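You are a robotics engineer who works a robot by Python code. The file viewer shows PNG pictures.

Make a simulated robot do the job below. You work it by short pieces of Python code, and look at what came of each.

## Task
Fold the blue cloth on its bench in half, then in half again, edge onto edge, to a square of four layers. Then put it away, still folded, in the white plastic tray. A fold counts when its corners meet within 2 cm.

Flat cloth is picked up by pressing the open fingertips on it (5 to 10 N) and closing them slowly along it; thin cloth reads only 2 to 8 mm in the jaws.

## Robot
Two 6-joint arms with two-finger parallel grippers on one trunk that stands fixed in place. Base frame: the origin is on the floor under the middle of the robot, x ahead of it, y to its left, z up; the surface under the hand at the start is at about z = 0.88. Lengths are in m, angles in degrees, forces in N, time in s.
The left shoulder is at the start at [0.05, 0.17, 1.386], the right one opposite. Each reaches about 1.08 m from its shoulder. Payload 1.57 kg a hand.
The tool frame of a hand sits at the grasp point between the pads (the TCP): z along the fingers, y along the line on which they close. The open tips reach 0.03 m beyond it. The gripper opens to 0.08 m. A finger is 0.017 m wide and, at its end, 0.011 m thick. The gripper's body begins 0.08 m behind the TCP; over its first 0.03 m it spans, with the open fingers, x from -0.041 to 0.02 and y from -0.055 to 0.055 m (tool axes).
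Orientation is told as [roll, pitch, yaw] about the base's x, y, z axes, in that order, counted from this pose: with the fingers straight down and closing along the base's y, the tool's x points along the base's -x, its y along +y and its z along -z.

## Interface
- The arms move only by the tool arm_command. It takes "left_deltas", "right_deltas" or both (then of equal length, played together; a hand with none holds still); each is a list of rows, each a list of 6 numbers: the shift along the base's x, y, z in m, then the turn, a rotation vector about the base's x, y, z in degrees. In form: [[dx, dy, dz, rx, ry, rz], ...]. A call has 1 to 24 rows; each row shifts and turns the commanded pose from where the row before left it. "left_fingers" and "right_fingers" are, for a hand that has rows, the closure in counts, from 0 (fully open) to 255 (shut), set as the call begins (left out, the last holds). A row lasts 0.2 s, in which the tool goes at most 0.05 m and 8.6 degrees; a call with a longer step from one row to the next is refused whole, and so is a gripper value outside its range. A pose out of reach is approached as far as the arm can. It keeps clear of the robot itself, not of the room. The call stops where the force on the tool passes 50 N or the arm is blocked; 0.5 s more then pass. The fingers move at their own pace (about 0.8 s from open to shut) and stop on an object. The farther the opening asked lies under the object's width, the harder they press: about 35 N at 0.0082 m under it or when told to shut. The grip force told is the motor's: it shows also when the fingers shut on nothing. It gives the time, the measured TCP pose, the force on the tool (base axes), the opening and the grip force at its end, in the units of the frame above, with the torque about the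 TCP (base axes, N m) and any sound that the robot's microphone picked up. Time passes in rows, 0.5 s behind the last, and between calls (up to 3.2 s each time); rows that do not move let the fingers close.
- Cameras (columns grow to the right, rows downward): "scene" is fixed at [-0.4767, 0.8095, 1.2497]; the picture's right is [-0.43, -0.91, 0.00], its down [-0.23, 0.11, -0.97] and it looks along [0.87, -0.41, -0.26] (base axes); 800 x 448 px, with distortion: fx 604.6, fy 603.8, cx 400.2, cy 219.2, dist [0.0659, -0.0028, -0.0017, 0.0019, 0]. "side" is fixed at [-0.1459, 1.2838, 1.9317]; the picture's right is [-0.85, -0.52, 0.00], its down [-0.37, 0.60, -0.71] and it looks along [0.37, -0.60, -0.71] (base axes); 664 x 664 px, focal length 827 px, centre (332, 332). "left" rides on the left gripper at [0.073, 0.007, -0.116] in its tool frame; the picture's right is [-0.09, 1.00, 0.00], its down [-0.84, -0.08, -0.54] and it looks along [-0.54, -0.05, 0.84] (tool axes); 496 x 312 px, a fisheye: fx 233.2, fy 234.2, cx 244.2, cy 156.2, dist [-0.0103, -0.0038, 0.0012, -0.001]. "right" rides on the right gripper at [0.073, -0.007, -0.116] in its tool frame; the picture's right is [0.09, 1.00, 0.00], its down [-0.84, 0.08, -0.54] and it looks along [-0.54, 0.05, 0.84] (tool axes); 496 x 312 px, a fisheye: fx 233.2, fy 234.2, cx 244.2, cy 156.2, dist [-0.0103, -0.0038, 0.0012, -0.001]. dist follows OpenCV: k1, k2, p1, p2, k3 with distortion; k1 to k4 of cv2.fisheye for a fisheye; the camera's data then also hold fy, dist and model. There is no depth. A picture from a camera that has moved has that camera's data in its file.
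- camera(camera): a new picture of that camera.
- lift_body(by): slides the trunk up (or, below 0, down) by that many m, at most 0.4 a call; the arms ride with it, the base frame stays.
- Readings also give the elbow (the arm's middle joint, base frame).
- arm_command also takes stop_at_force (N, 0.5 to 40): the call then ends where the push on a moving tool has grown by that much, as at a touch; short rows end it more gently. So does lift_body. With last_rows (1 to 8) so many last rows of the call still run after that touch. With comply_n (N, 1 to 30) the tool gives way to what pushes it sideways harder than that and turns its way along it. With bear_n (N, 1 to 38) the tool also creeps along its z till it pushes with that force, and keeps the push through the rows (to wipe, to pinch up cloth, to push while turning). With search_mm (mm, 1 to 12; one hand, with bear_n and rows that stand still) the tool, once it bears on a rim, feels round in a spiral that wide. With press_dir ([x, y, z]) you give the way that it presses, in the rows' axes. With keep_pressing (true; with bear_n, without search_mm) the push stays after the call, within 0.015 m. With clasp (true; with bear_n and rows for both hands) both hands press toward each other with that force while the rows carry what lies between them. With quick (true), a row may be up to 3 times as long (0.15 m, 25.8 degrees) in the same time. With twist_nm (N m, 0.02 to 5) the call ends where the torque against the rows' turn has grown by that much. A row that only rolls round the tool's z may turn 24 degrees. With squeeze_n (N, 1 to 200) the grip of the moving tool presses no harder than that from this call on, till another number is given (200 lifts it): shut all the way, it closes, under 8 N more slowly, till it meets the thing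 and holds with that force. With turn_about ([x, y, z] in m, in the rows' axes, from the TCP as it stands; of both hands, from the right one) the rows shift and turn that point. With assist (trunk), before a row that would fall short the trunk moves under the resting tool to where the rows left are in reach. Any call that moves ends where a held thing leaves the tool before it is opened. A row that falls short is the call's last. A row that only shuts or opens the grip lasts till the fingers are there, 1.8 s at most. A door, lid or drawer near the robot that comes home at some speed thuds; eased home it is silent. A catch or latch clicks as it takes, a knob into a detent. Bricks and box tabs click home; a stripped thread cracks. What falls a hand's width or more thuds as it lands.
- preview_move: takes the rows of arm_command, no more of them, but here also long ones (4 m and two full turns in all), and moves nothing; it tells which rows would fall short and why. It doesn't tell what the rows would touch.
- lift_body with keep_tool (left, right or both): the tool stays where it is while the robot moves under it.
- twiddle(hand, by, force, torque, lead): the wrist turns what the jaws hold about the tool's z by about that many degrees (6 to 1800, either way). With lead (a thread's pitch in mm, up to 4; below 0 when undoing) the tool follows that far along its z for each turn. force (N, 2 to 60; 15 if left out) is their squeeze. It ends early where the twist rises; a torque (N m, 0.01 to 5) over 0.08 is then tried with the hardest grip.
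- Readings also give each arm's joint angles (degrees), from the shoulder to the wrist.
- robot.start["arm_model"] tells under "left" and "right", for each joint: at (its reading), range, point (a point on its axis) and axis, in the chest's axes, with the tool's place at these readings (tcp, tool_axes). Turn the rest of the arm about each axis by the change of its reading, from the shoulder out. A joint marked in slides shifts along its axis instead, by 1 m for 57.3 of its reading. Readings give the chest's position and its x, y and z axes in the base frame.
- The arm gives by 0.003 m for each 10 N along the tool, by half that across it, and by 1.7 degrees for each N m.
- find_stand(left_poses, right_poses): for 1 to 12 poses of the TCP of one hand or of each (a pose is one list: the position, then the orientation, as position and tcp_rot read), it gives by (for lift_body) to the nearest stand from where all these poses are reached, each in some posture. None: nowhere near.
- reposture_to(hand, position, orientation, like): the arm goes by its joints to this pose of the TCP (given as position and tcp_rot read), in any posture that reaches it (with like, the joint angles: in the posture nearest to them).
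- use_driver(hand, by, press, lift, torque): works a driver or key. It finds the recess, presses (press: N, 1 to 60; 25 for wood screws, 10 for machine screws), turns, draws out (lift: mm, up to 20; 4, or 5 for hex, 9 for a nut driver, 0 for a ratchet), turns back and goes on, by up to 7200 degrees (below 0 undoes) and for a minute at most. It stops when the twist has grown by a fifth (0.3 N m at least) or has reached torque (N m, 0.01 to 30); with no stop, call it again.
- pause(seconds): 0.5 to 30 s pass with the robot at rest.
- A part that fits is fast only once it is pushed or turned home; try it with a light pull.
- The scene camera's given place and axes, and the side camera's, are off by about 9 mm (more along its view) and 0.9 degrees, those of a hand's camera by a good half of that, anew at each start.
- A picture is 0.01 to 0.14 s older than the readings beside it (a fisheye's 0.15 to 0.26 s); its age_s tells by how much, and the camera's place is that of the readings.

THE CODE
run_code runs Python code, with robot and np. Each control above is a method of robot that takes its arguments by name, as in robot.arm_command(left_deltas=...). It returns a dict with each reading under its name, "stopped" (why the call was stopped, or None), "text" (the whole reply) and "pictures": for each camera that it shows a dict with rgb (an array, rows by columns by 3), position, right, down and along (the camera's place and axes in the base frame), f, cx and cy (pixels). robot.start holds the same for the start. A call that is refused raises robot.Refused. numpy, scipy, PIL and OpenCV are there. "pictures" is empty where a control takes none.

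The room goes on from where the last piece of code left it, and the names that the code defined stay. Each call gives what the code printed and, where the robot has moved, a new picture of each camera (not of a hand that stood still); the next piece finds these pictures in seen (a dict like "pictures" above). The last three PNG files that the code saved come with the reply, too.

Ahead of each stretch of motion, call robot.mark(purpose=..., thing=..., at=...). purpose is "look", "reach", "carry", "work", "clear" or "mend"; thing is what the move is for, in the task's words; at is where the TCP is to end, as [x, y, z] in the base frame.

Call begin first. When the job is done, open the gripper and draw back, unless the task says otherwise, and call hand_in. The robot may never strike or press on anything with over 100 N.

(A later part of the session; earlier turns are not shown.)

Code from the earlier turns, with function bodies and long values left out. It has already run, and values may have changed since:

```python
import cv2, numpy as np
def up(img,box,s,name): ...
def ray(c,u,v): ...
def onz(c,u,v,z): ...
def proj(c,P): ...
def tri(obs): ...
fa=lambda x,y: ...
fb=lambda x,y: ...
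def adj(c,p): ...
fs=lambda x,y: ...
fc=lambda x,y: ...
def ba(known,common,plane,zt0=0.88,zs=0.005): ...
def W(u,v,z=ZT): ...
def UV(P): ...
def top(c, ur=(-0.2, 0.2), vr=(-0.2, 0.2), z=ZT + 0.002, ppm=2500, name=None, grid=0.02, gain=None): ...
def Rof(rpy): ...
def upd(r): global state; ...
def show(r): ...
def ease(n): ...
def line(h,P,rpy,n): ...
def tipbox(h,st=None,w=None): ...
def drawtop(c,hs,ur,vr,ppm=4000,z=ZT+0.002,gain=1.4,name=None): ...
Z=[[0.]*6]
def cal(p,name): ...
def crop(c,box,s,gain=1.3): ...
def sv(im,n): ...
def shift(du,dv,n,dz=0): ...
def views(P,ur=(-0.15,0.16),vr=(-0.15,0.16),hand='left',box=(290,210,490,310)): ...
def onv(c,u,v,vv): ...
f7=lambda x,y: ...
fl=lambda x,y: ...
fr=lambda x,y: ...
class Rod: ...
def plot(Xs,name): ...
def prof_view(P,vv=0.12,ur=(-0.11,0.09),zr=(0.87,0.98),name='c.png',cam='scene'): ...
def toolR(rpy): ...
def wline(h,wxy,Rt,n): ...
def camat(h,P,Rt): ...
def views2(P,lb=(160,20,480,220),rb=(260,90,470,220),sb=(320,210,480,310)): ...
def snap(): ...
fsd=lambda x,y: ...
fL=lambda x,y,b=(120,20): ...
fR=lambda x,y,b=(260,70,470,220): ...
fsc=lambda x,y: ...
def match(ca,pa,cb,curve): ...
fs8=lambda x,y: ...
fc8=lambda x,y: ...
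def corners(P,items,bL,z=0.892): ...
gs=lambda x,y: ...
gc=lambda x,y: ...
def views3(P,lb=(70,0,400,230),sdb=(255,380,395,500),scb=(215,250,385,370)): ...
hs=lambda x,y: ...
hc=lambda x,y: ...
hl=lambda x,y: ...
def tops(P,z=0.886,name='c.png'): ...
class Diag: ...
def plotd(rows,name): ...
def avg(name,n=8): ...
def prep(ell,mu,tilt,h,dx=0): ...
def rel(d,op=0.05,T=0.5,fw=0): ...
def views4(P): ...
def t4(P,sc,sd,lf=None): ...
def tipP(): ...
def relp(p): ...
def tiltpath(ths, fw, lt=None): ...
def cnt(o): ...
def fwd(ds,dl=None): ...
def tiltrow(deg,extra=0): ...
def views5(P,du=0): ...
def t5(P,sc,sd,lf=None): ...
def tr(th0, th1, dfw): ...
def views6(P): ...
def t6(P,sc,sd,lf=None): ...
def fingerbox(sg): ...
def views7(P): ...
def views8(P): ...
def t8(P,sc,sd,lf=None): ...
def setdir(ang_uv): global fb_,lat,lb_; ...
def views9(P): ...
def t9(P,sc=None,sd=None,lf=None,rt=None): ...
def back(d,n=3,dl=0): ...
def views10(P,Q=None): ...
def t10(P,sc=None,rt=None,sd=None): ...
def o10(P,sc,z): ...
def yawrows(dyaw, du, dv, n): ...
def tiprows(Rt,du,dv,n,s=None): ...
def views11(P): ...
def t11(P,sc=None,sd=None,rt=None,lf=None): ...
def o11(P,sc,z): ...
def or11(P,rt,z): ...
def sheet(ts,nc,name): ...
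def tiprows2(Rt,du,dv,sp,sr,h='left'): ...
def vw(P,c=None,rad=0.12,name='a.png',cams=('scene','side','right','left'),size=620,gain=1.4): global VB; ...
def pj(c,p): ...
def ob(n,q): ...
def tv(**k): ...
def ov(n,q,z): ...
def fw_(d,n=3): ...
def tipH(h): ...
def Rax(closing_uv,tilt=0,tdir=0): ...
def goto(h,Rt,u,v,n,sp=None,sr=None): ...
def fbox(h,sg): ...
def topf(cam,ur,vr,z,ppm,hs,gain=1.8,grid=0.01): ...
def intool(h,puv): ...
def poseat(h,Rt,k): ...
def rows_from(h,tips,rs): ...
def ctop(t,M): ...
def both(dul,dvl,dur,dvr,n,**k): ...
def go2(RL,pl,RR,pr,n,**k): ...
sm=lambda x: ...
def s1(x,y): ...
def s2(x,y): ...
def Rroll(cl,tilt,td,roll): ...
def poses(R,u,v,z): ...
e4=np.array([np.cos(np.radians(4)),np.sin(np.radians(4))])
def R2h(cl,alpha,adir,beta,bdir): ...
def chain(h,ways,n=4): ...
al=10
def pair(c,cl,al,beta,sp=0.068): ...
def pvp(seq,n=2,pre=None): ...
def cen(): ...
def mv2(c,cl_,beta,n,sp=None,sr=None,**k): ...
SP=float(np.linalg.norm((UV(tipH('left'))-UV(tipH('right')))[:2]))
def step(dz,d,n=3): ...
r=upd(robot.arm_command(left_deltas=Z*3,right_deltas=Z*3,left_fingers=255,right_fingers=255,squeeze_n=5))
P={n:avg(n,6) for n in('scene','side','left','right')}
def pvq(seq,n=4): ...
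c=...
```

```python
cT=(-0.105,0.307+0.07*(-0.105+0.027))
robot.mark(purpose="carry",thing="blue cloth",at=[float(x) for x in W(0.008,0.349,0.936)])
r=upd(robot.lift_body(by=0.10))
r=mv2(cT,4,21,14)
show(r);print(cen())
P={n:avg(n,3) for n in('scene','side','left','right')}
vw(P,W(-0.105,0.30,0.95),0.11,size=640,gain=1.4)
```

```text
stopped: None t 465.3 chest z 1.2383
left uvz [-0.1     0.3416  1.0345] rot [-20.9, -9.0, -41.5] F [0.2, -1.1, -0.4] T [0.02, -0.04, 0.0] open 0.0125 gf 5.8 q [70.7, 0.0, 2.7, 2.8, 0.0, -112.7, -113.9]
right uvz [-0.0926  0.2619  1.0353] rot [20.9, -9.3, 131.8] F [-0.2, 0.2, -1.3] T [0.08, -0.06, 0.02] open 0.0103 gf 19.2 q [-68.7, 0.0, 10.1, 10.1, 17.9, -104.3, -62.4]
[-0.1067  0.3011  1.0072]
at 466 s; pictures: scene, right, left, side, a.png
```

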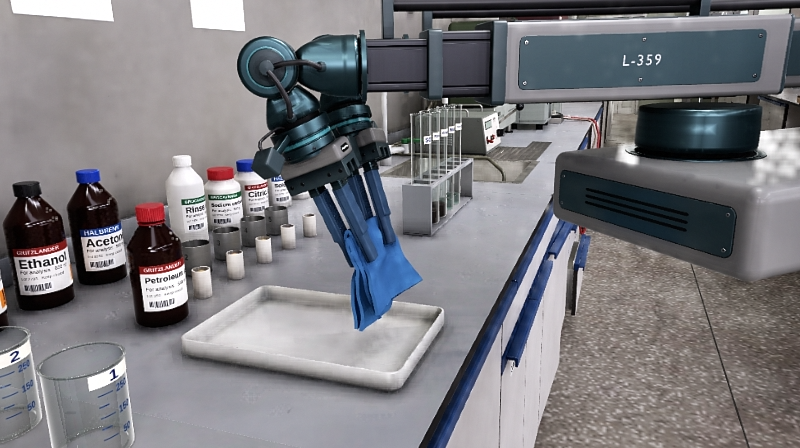

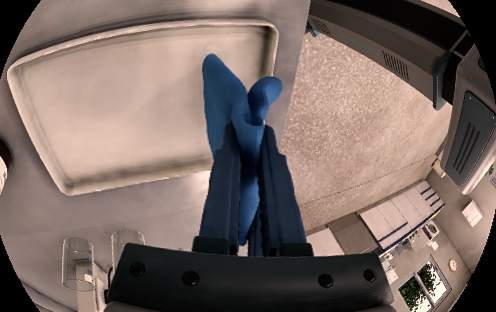

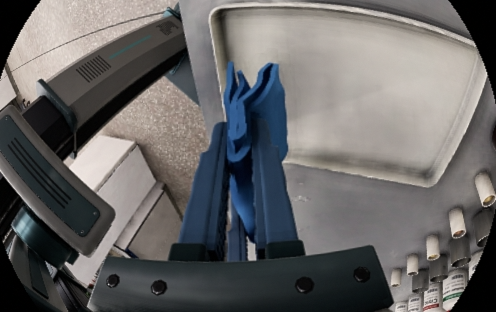

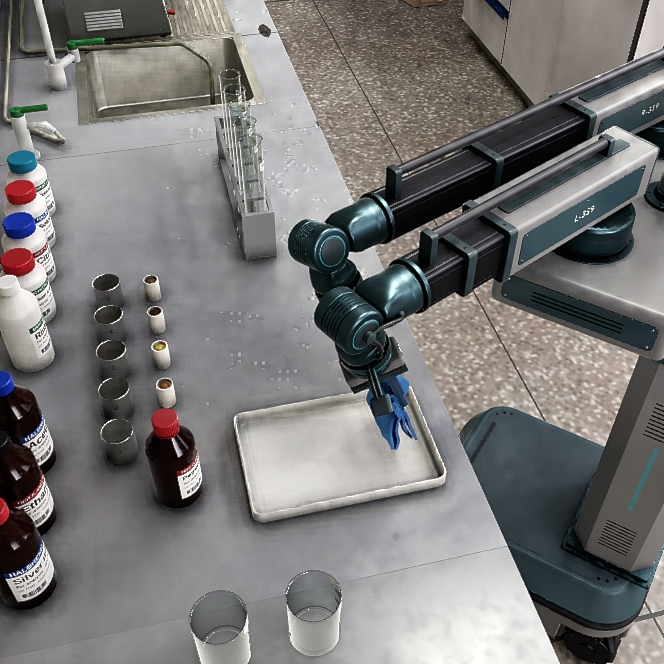

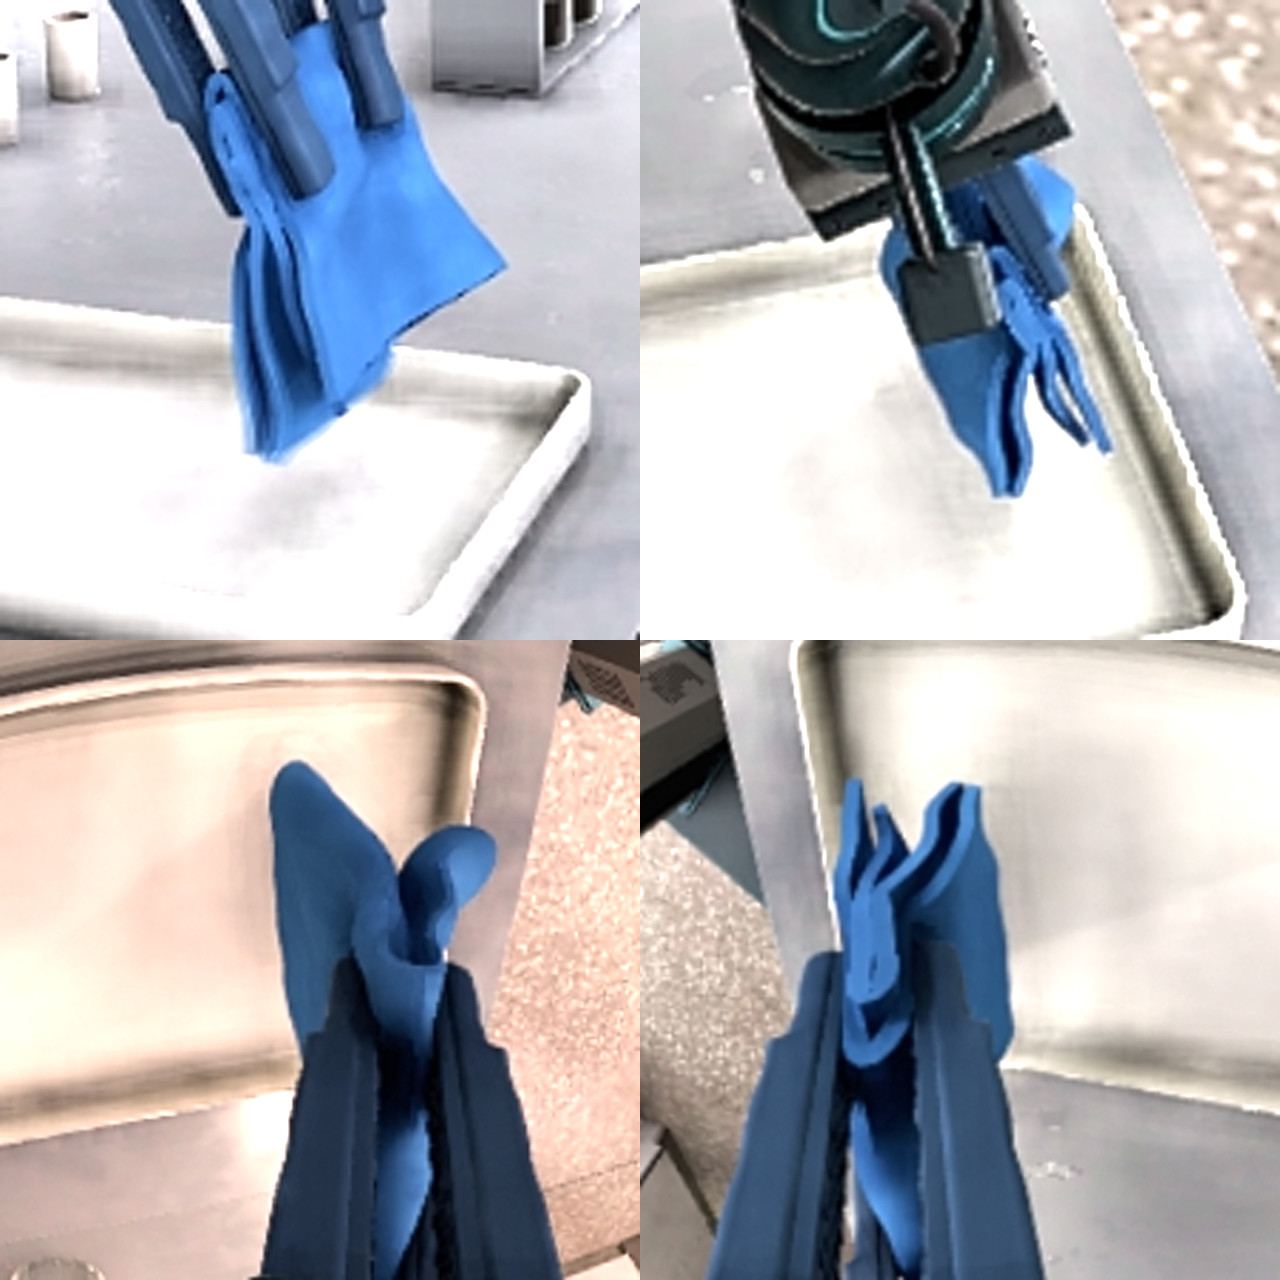

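```python
step(cen()[2]-0.9625,0.027);r=step(0.008,0.024)
show(r);print(cen())
P={n:avg(n,3) for n in('scene','side','left','right')}
vw(P,W(-0.065,0.305,0.915),0.10,size=640,gain=1.3)
```

```text
stopped: None t 470.1 chest z 1.1863
left uvz [-0.0466  0.3449  0.9836] rot [-21.5, -9.3, -41.4] F [0.5, -1.0, 0.1] T [0.01, -0.06, -0.01] open 0.0125 gf 5.8 q [68.3, 0.0, 4.2, 4.3, 1.0, -113.1, -111.3]
right uvz [-0.0409  0.2659  0.9829] rot [21.3, -9.1, 131.6] F [0.8, 0.9, -1.0] T [0.11, -0.07, 0.0] open 0.0103 gf 18.9 q [-67.2, 0.0, 11.5, 11.5, 17.5, -105.2, -63.8]
[-0.0544  0.3047  0.9557]
at 470 s; pictures: scene, right, left, side, a.png
```

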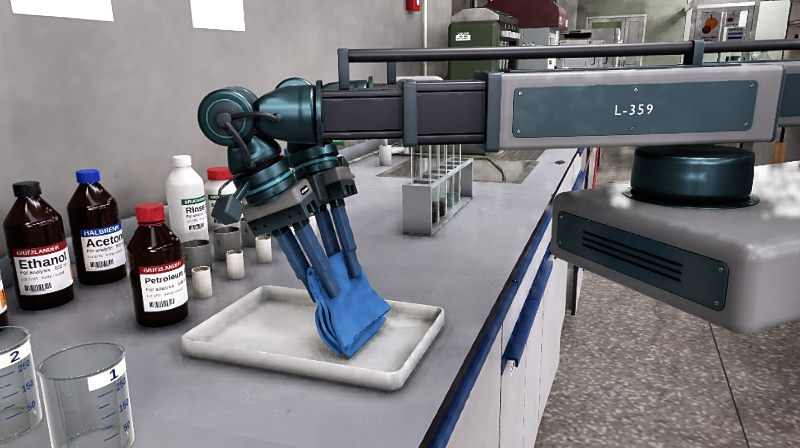

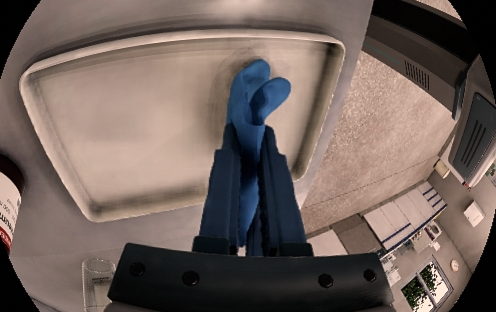

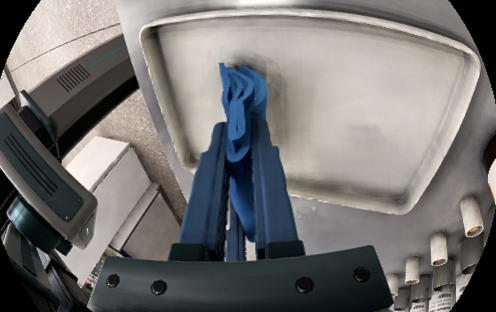

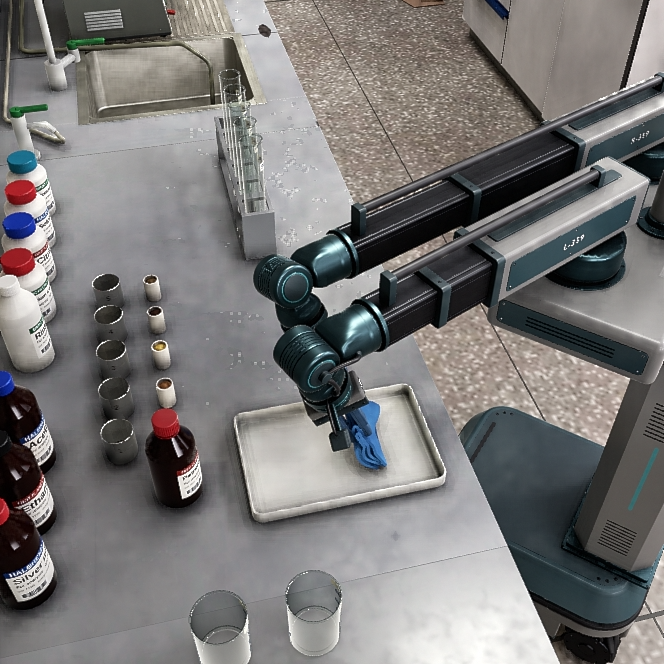

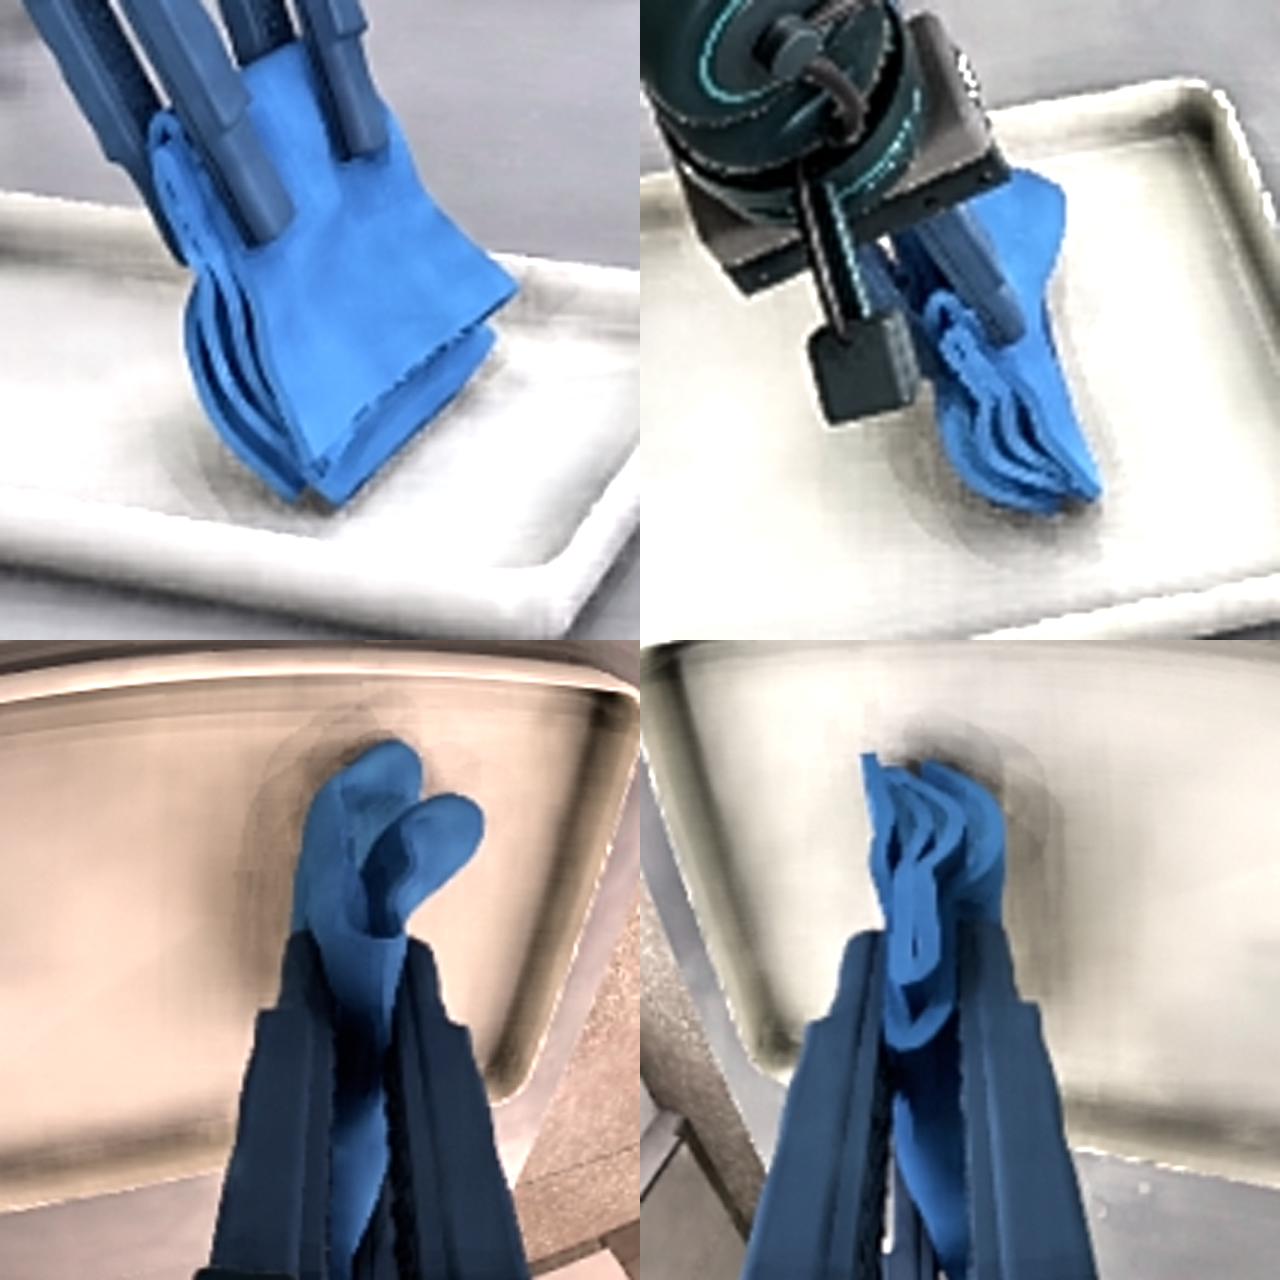

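```python
step(0.014,0.02);step(0.016,0.018);r=step(0.014,0.016)
show(r);print(cen())
P={n:avg(n,6) for n in('scene','side','left','right')}
vw(P,W(-0.03,0.305,0.90),0.10,size=700,gain=1.3)
```

```text
stopped: None t 475.8 chest z 1.1429
left uvz [0.009  0.3477 0.9375] rot [-21.4, -9.2, -41.4] F [0.4, -0.3, -0.8] T [0.01, 0.01, 0.04] open 0.0125 gf 5.8 q [66.3, 0.0, 5.6, 5.7, 1.9, -113.0, -109.0]
right uvz [0.0103 0.2689 0.9375] rot [21.3, -9.1, 131.5] F [0.0, -0.3, -0.1] T [0.06, -0.01, 0.03] open 0.0103 gf 18.6 q [-65.9, 0.0, 12.9, 12.9, 17.2, -105.6, -65.1]
[-0.001   0.3076  0.9099]
at 476 s; pictures: scene, right, left, side, a.png
```

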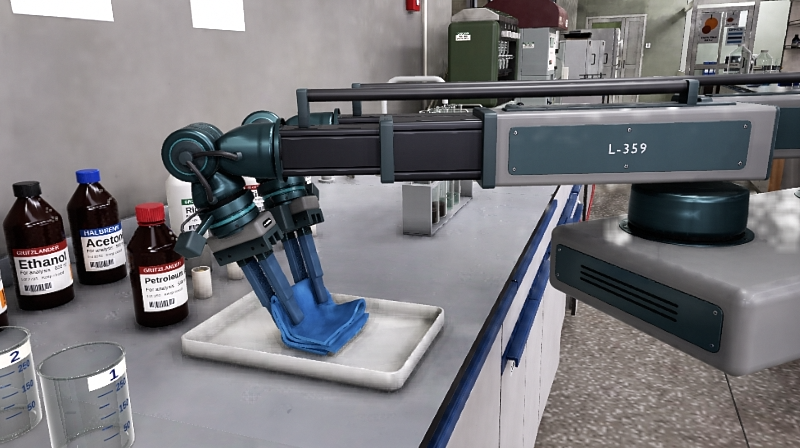

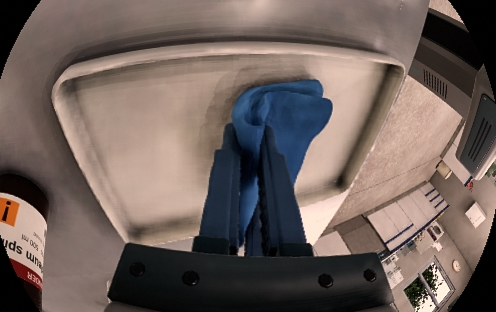

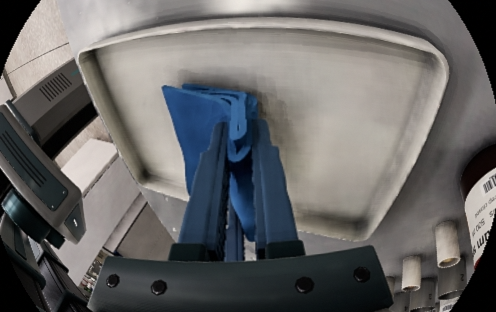

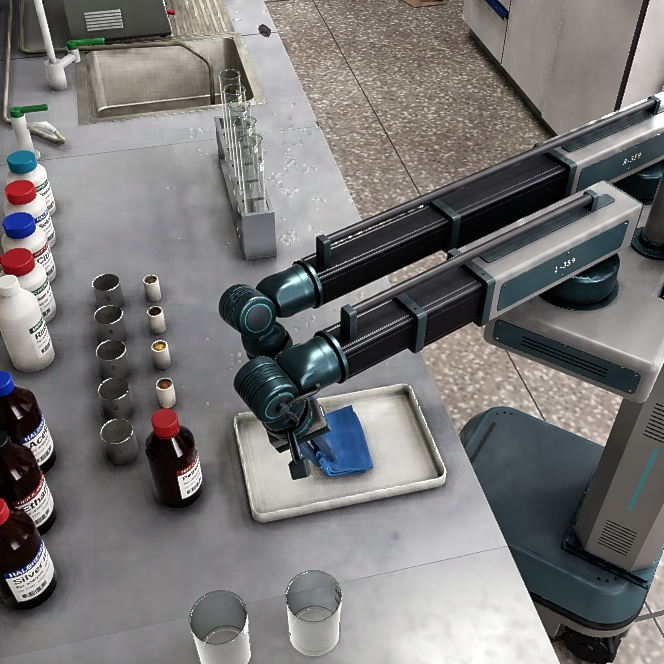

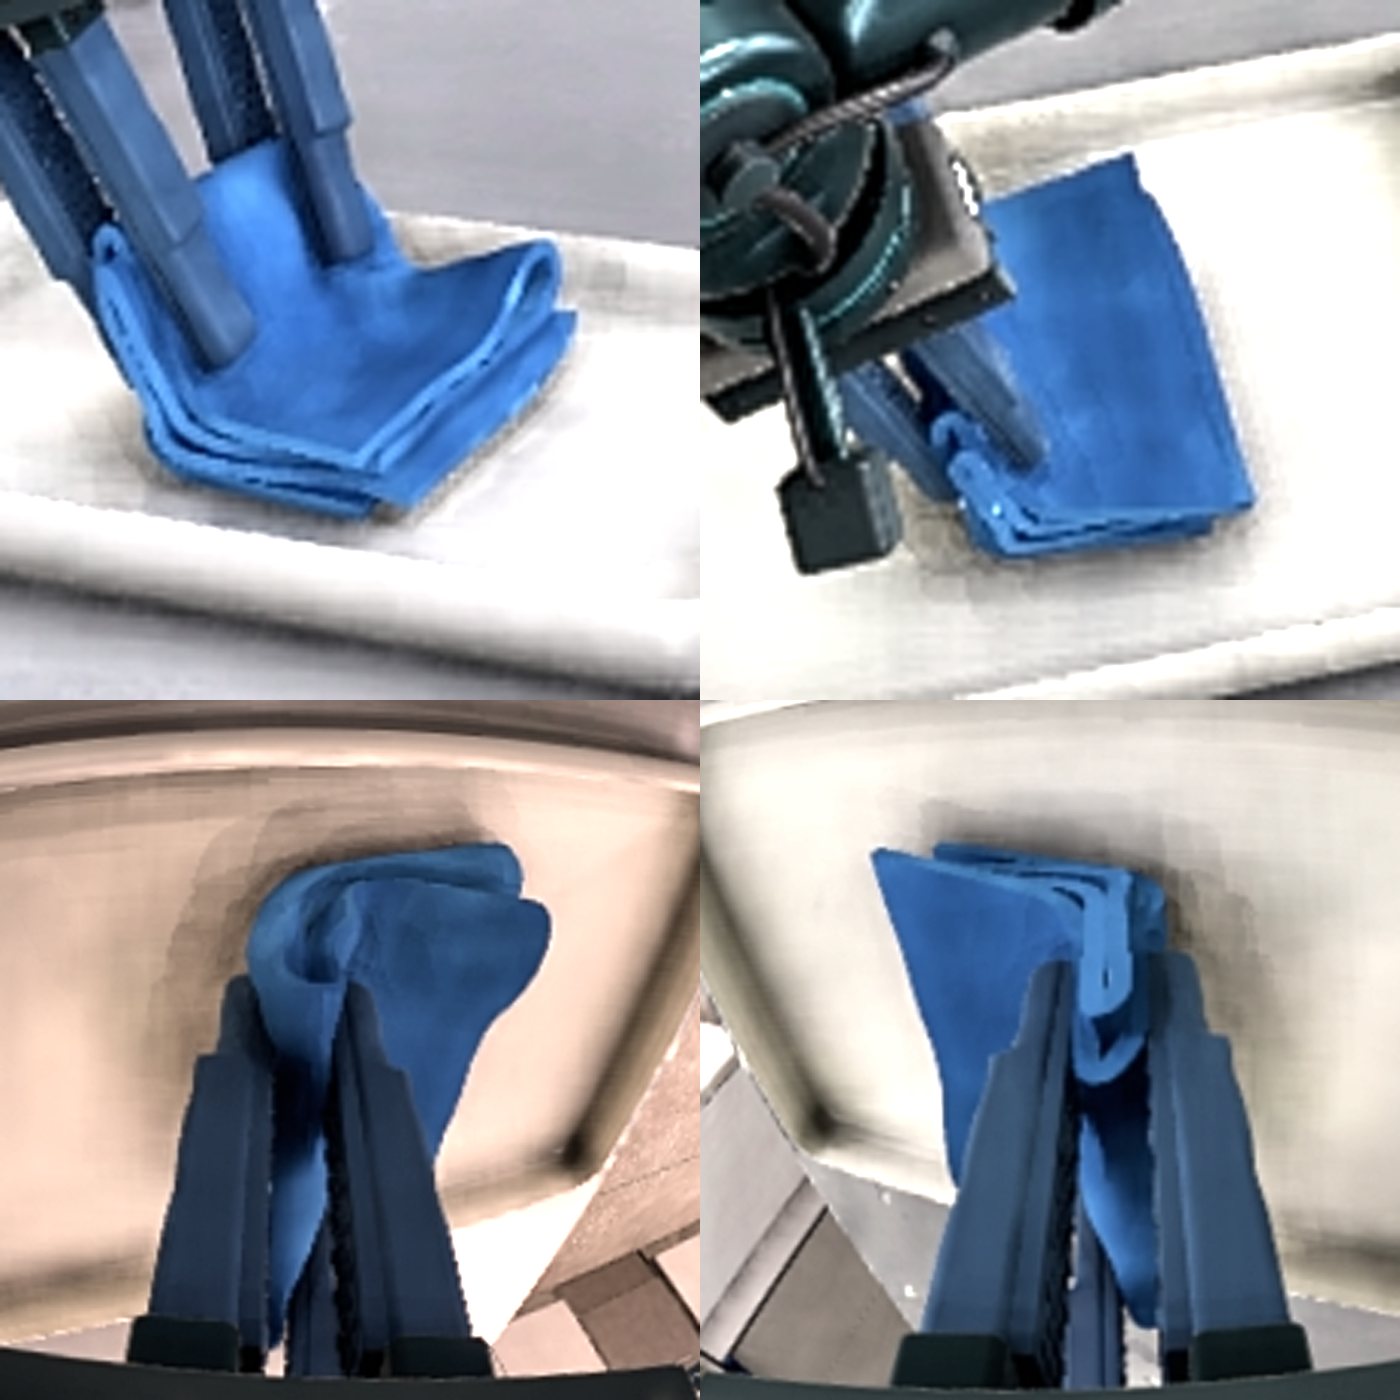

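```python
c={'low out':tv(scene=(368,513),side=(1212,530),left=(936,847)),
'low in':tv(scene=(413,505),side=(1253,506)),
'up out':tv(scene=(372,457),side=(1250,503),left=(873,852)),
'up m':tv(scene=(552,245),side=(1132,156),right=(543,910)),
'low m':tv(scene=(575,315),side=(1148,198),right=(510,852))}
for k,v in c.items():print(k,v)
for a,b in(('low out','low in'),('low out','up out'),('low in','up out'),('up m','low m')):print(a,b,round(float(np.linalg.norm(c[a][0]-c[b][0])),4))
c0=cen()[:2]
for d,b in((0.02,21),(0.03,19),(0.04,16),(0.05,14)):
    print(d,b,pvq([(c0+d*e4,4,b)],4)[:200])
```

```text
low out (array([-0.0651,  0.3599,  0.8861]), [0.0004, 0.0011, 0.0015])
low in (array([-0.0767,  0.3569,  0.8887]), [0.0, 0.0])
up out (array([-0.0719,  0.3674,  0.9059]), [0.0005, 0.001, 0.0007])
up m (array([-0.0631,  0.25  ,  0.9165]), [0.0003, 0.0005, 0.0002])
low m (array([-0.0684,  0.2459,  0.8931]), [0.0011, 0.0012, 0.0007])
low out low in 0.0122
low out up out 0.0222
low in up out 0.0207
up m low m 0.0244
0.02 21 every row is in reach
0.03 19 every row is in reach
0.04 16 every row is in reach
0.05 14 every row is in reach
at 476 s; pictures: scene, side
```

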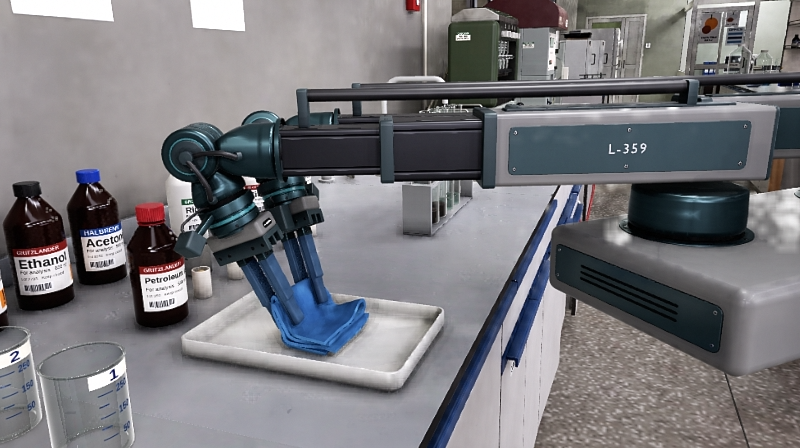

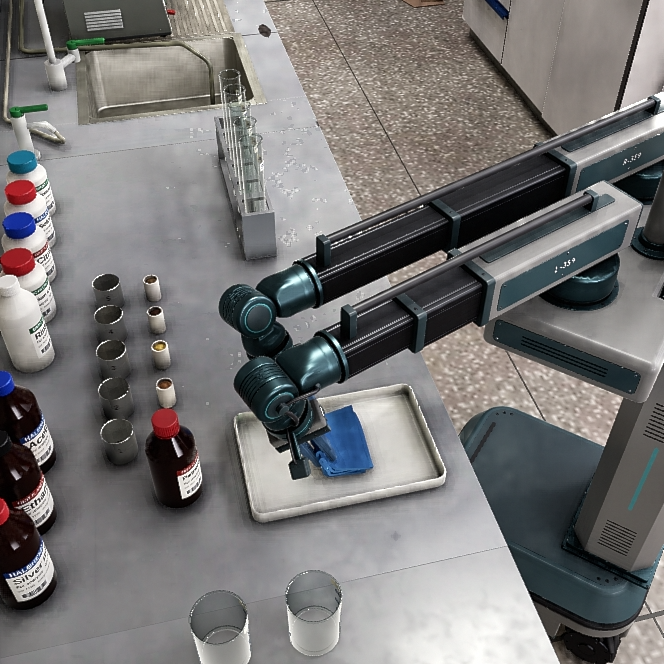

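```python
robot.mark(purpose="clear",thing="blue cloth",at=[float(x) for x in W(0.043,0.35,0.985)])
sp=np.array([0,0.1,0.35,0.6,0.85,1.0]);sr=np.array([0,0,0.1,0.45,0.8,1.0])
r=mv2(c0+0.036*e4,4,17.5,5,sp,sr,left_fingers=cnt(0.052),right_fingers=cnt(0.052))
show(r);print(cen())
P={n:avg(n,3) for n in('scene','side','left','right')}
vw(P,W(-0.01,0.305,0.90),0.11,size=700,gain=1.3)
```

```text
stopped: None t 477.4 chest z 1.1434
left uvz [0.0417 0.3505 0.9337] rot [-17.7, -9.5, -41.7] F [-0.3, -0.2, 0.2] T [-0.02, 0.01, -0.02] open 0.0525 gf 0.0 q [65.7, 0.0, 6.1, 6.2, 3.7, -109.5, -108.3]
right uvz [0.0468 0.273  0.9339] rot [17.1, -9.9, 132.7] F [0.4, 0.3, 0.5] T [-0.02, 0.01, 0.01] open 0.0516 gf 0.2 q [-65.4, 0.0, 13.5, 13.5, 15.8, -102.0, -67.1]
[0.0355 0.3112 0.9056]
at 477 s; pictures: scene, right, left, side, a.png
```

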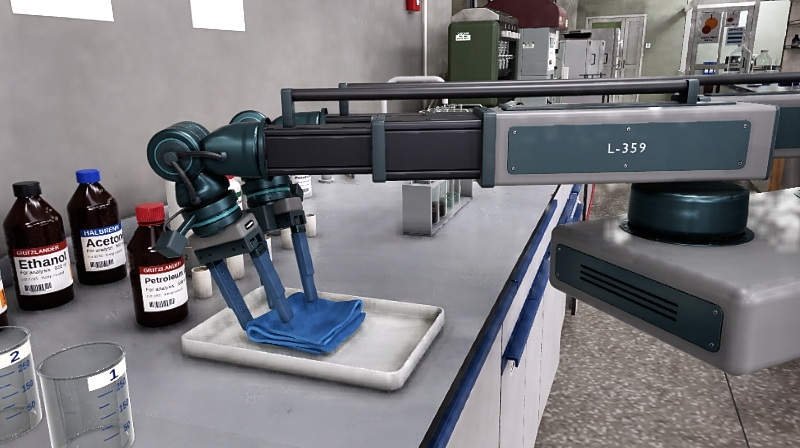

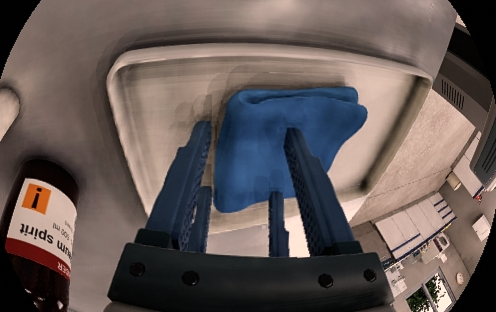

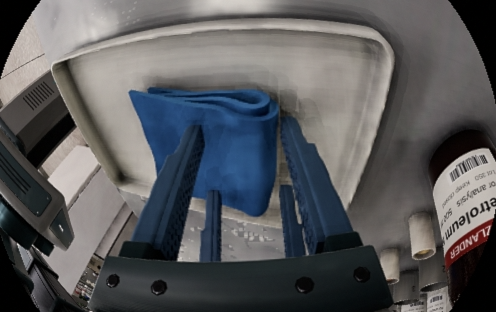

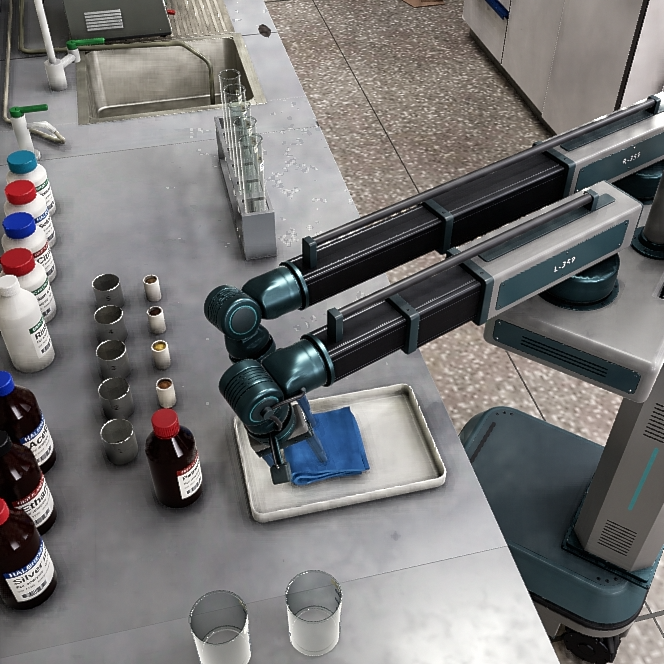

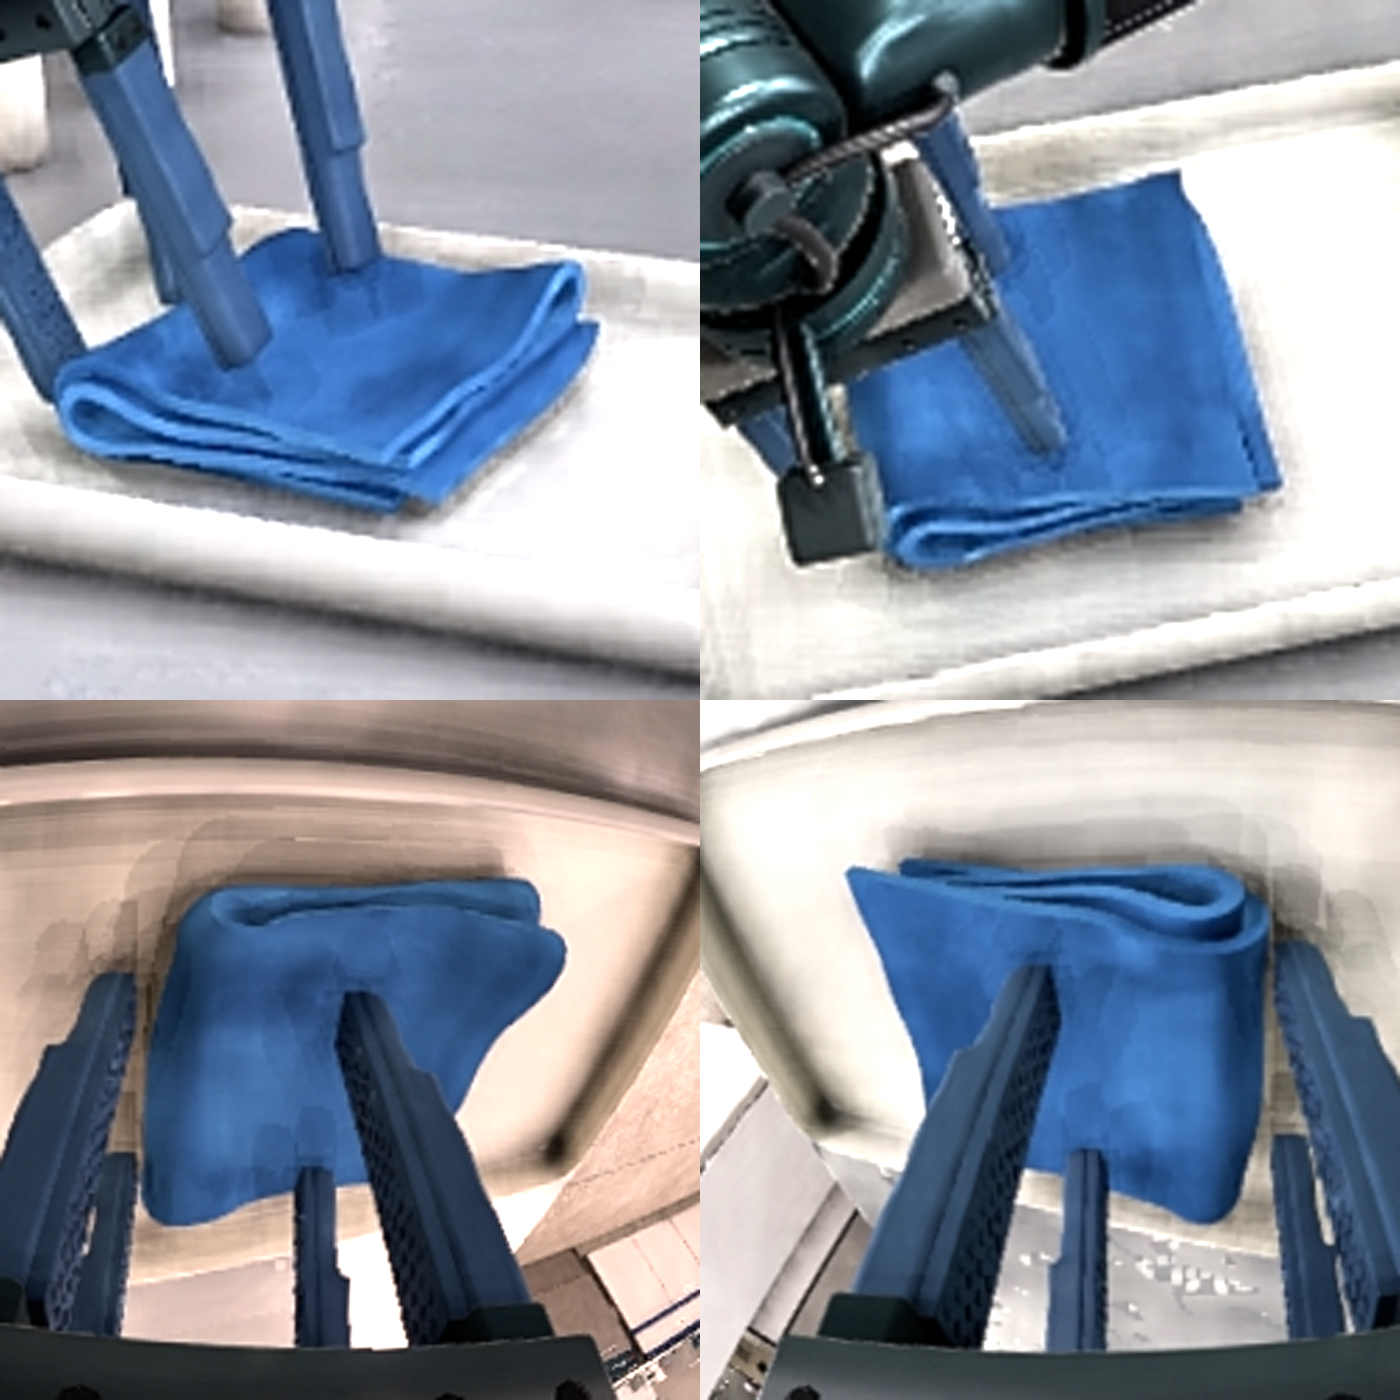

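```python
r=upd(robot.lift_body(by=0.05))
show(r);print(cen())
P={n:avg(n,10) for n in('scene','side','left','right')}
vw(P,W(-0.062,0.36,0.895),0.035,size=700,gain=1.3,cams=('scene','side','left','right'))
VB1=dict(VB)
vw(P,W(-0.062,0.248,0.90),0.035,size=700,gain=1.3,cams=('scene','side','left','right'),name='b.png')
VB2=dict(VB)
```

```text
stopped: None t 478.6 chest z 1.1931
left uvz [0.0413 0.3497 0.9847] rot [-17.7, -9.5, -41.7] F [-0.6, 0.3, 0.5] T [-0.02, 0.0, -0.04] open 0.0525 gf 0.0 q [65.7, 0.0, 6.1, 6.2, 3.7, -109.5, -108.2]
right uvz [0.0472 0.2728 0.9846] rot [17.1, -9.9, 132.6] F [-0.4, 0.4, 0.4] T [0.0, 0.0, 0.04] open 0.0516 gf 0.1 q [-65.4, 0.0, 13.5, 13.5, 15.8, -102.0, -67.1]
[0.0355 0.3107 0.9564]
at 479 s; pictures: scene, right, left, side, a.png, b.png
```

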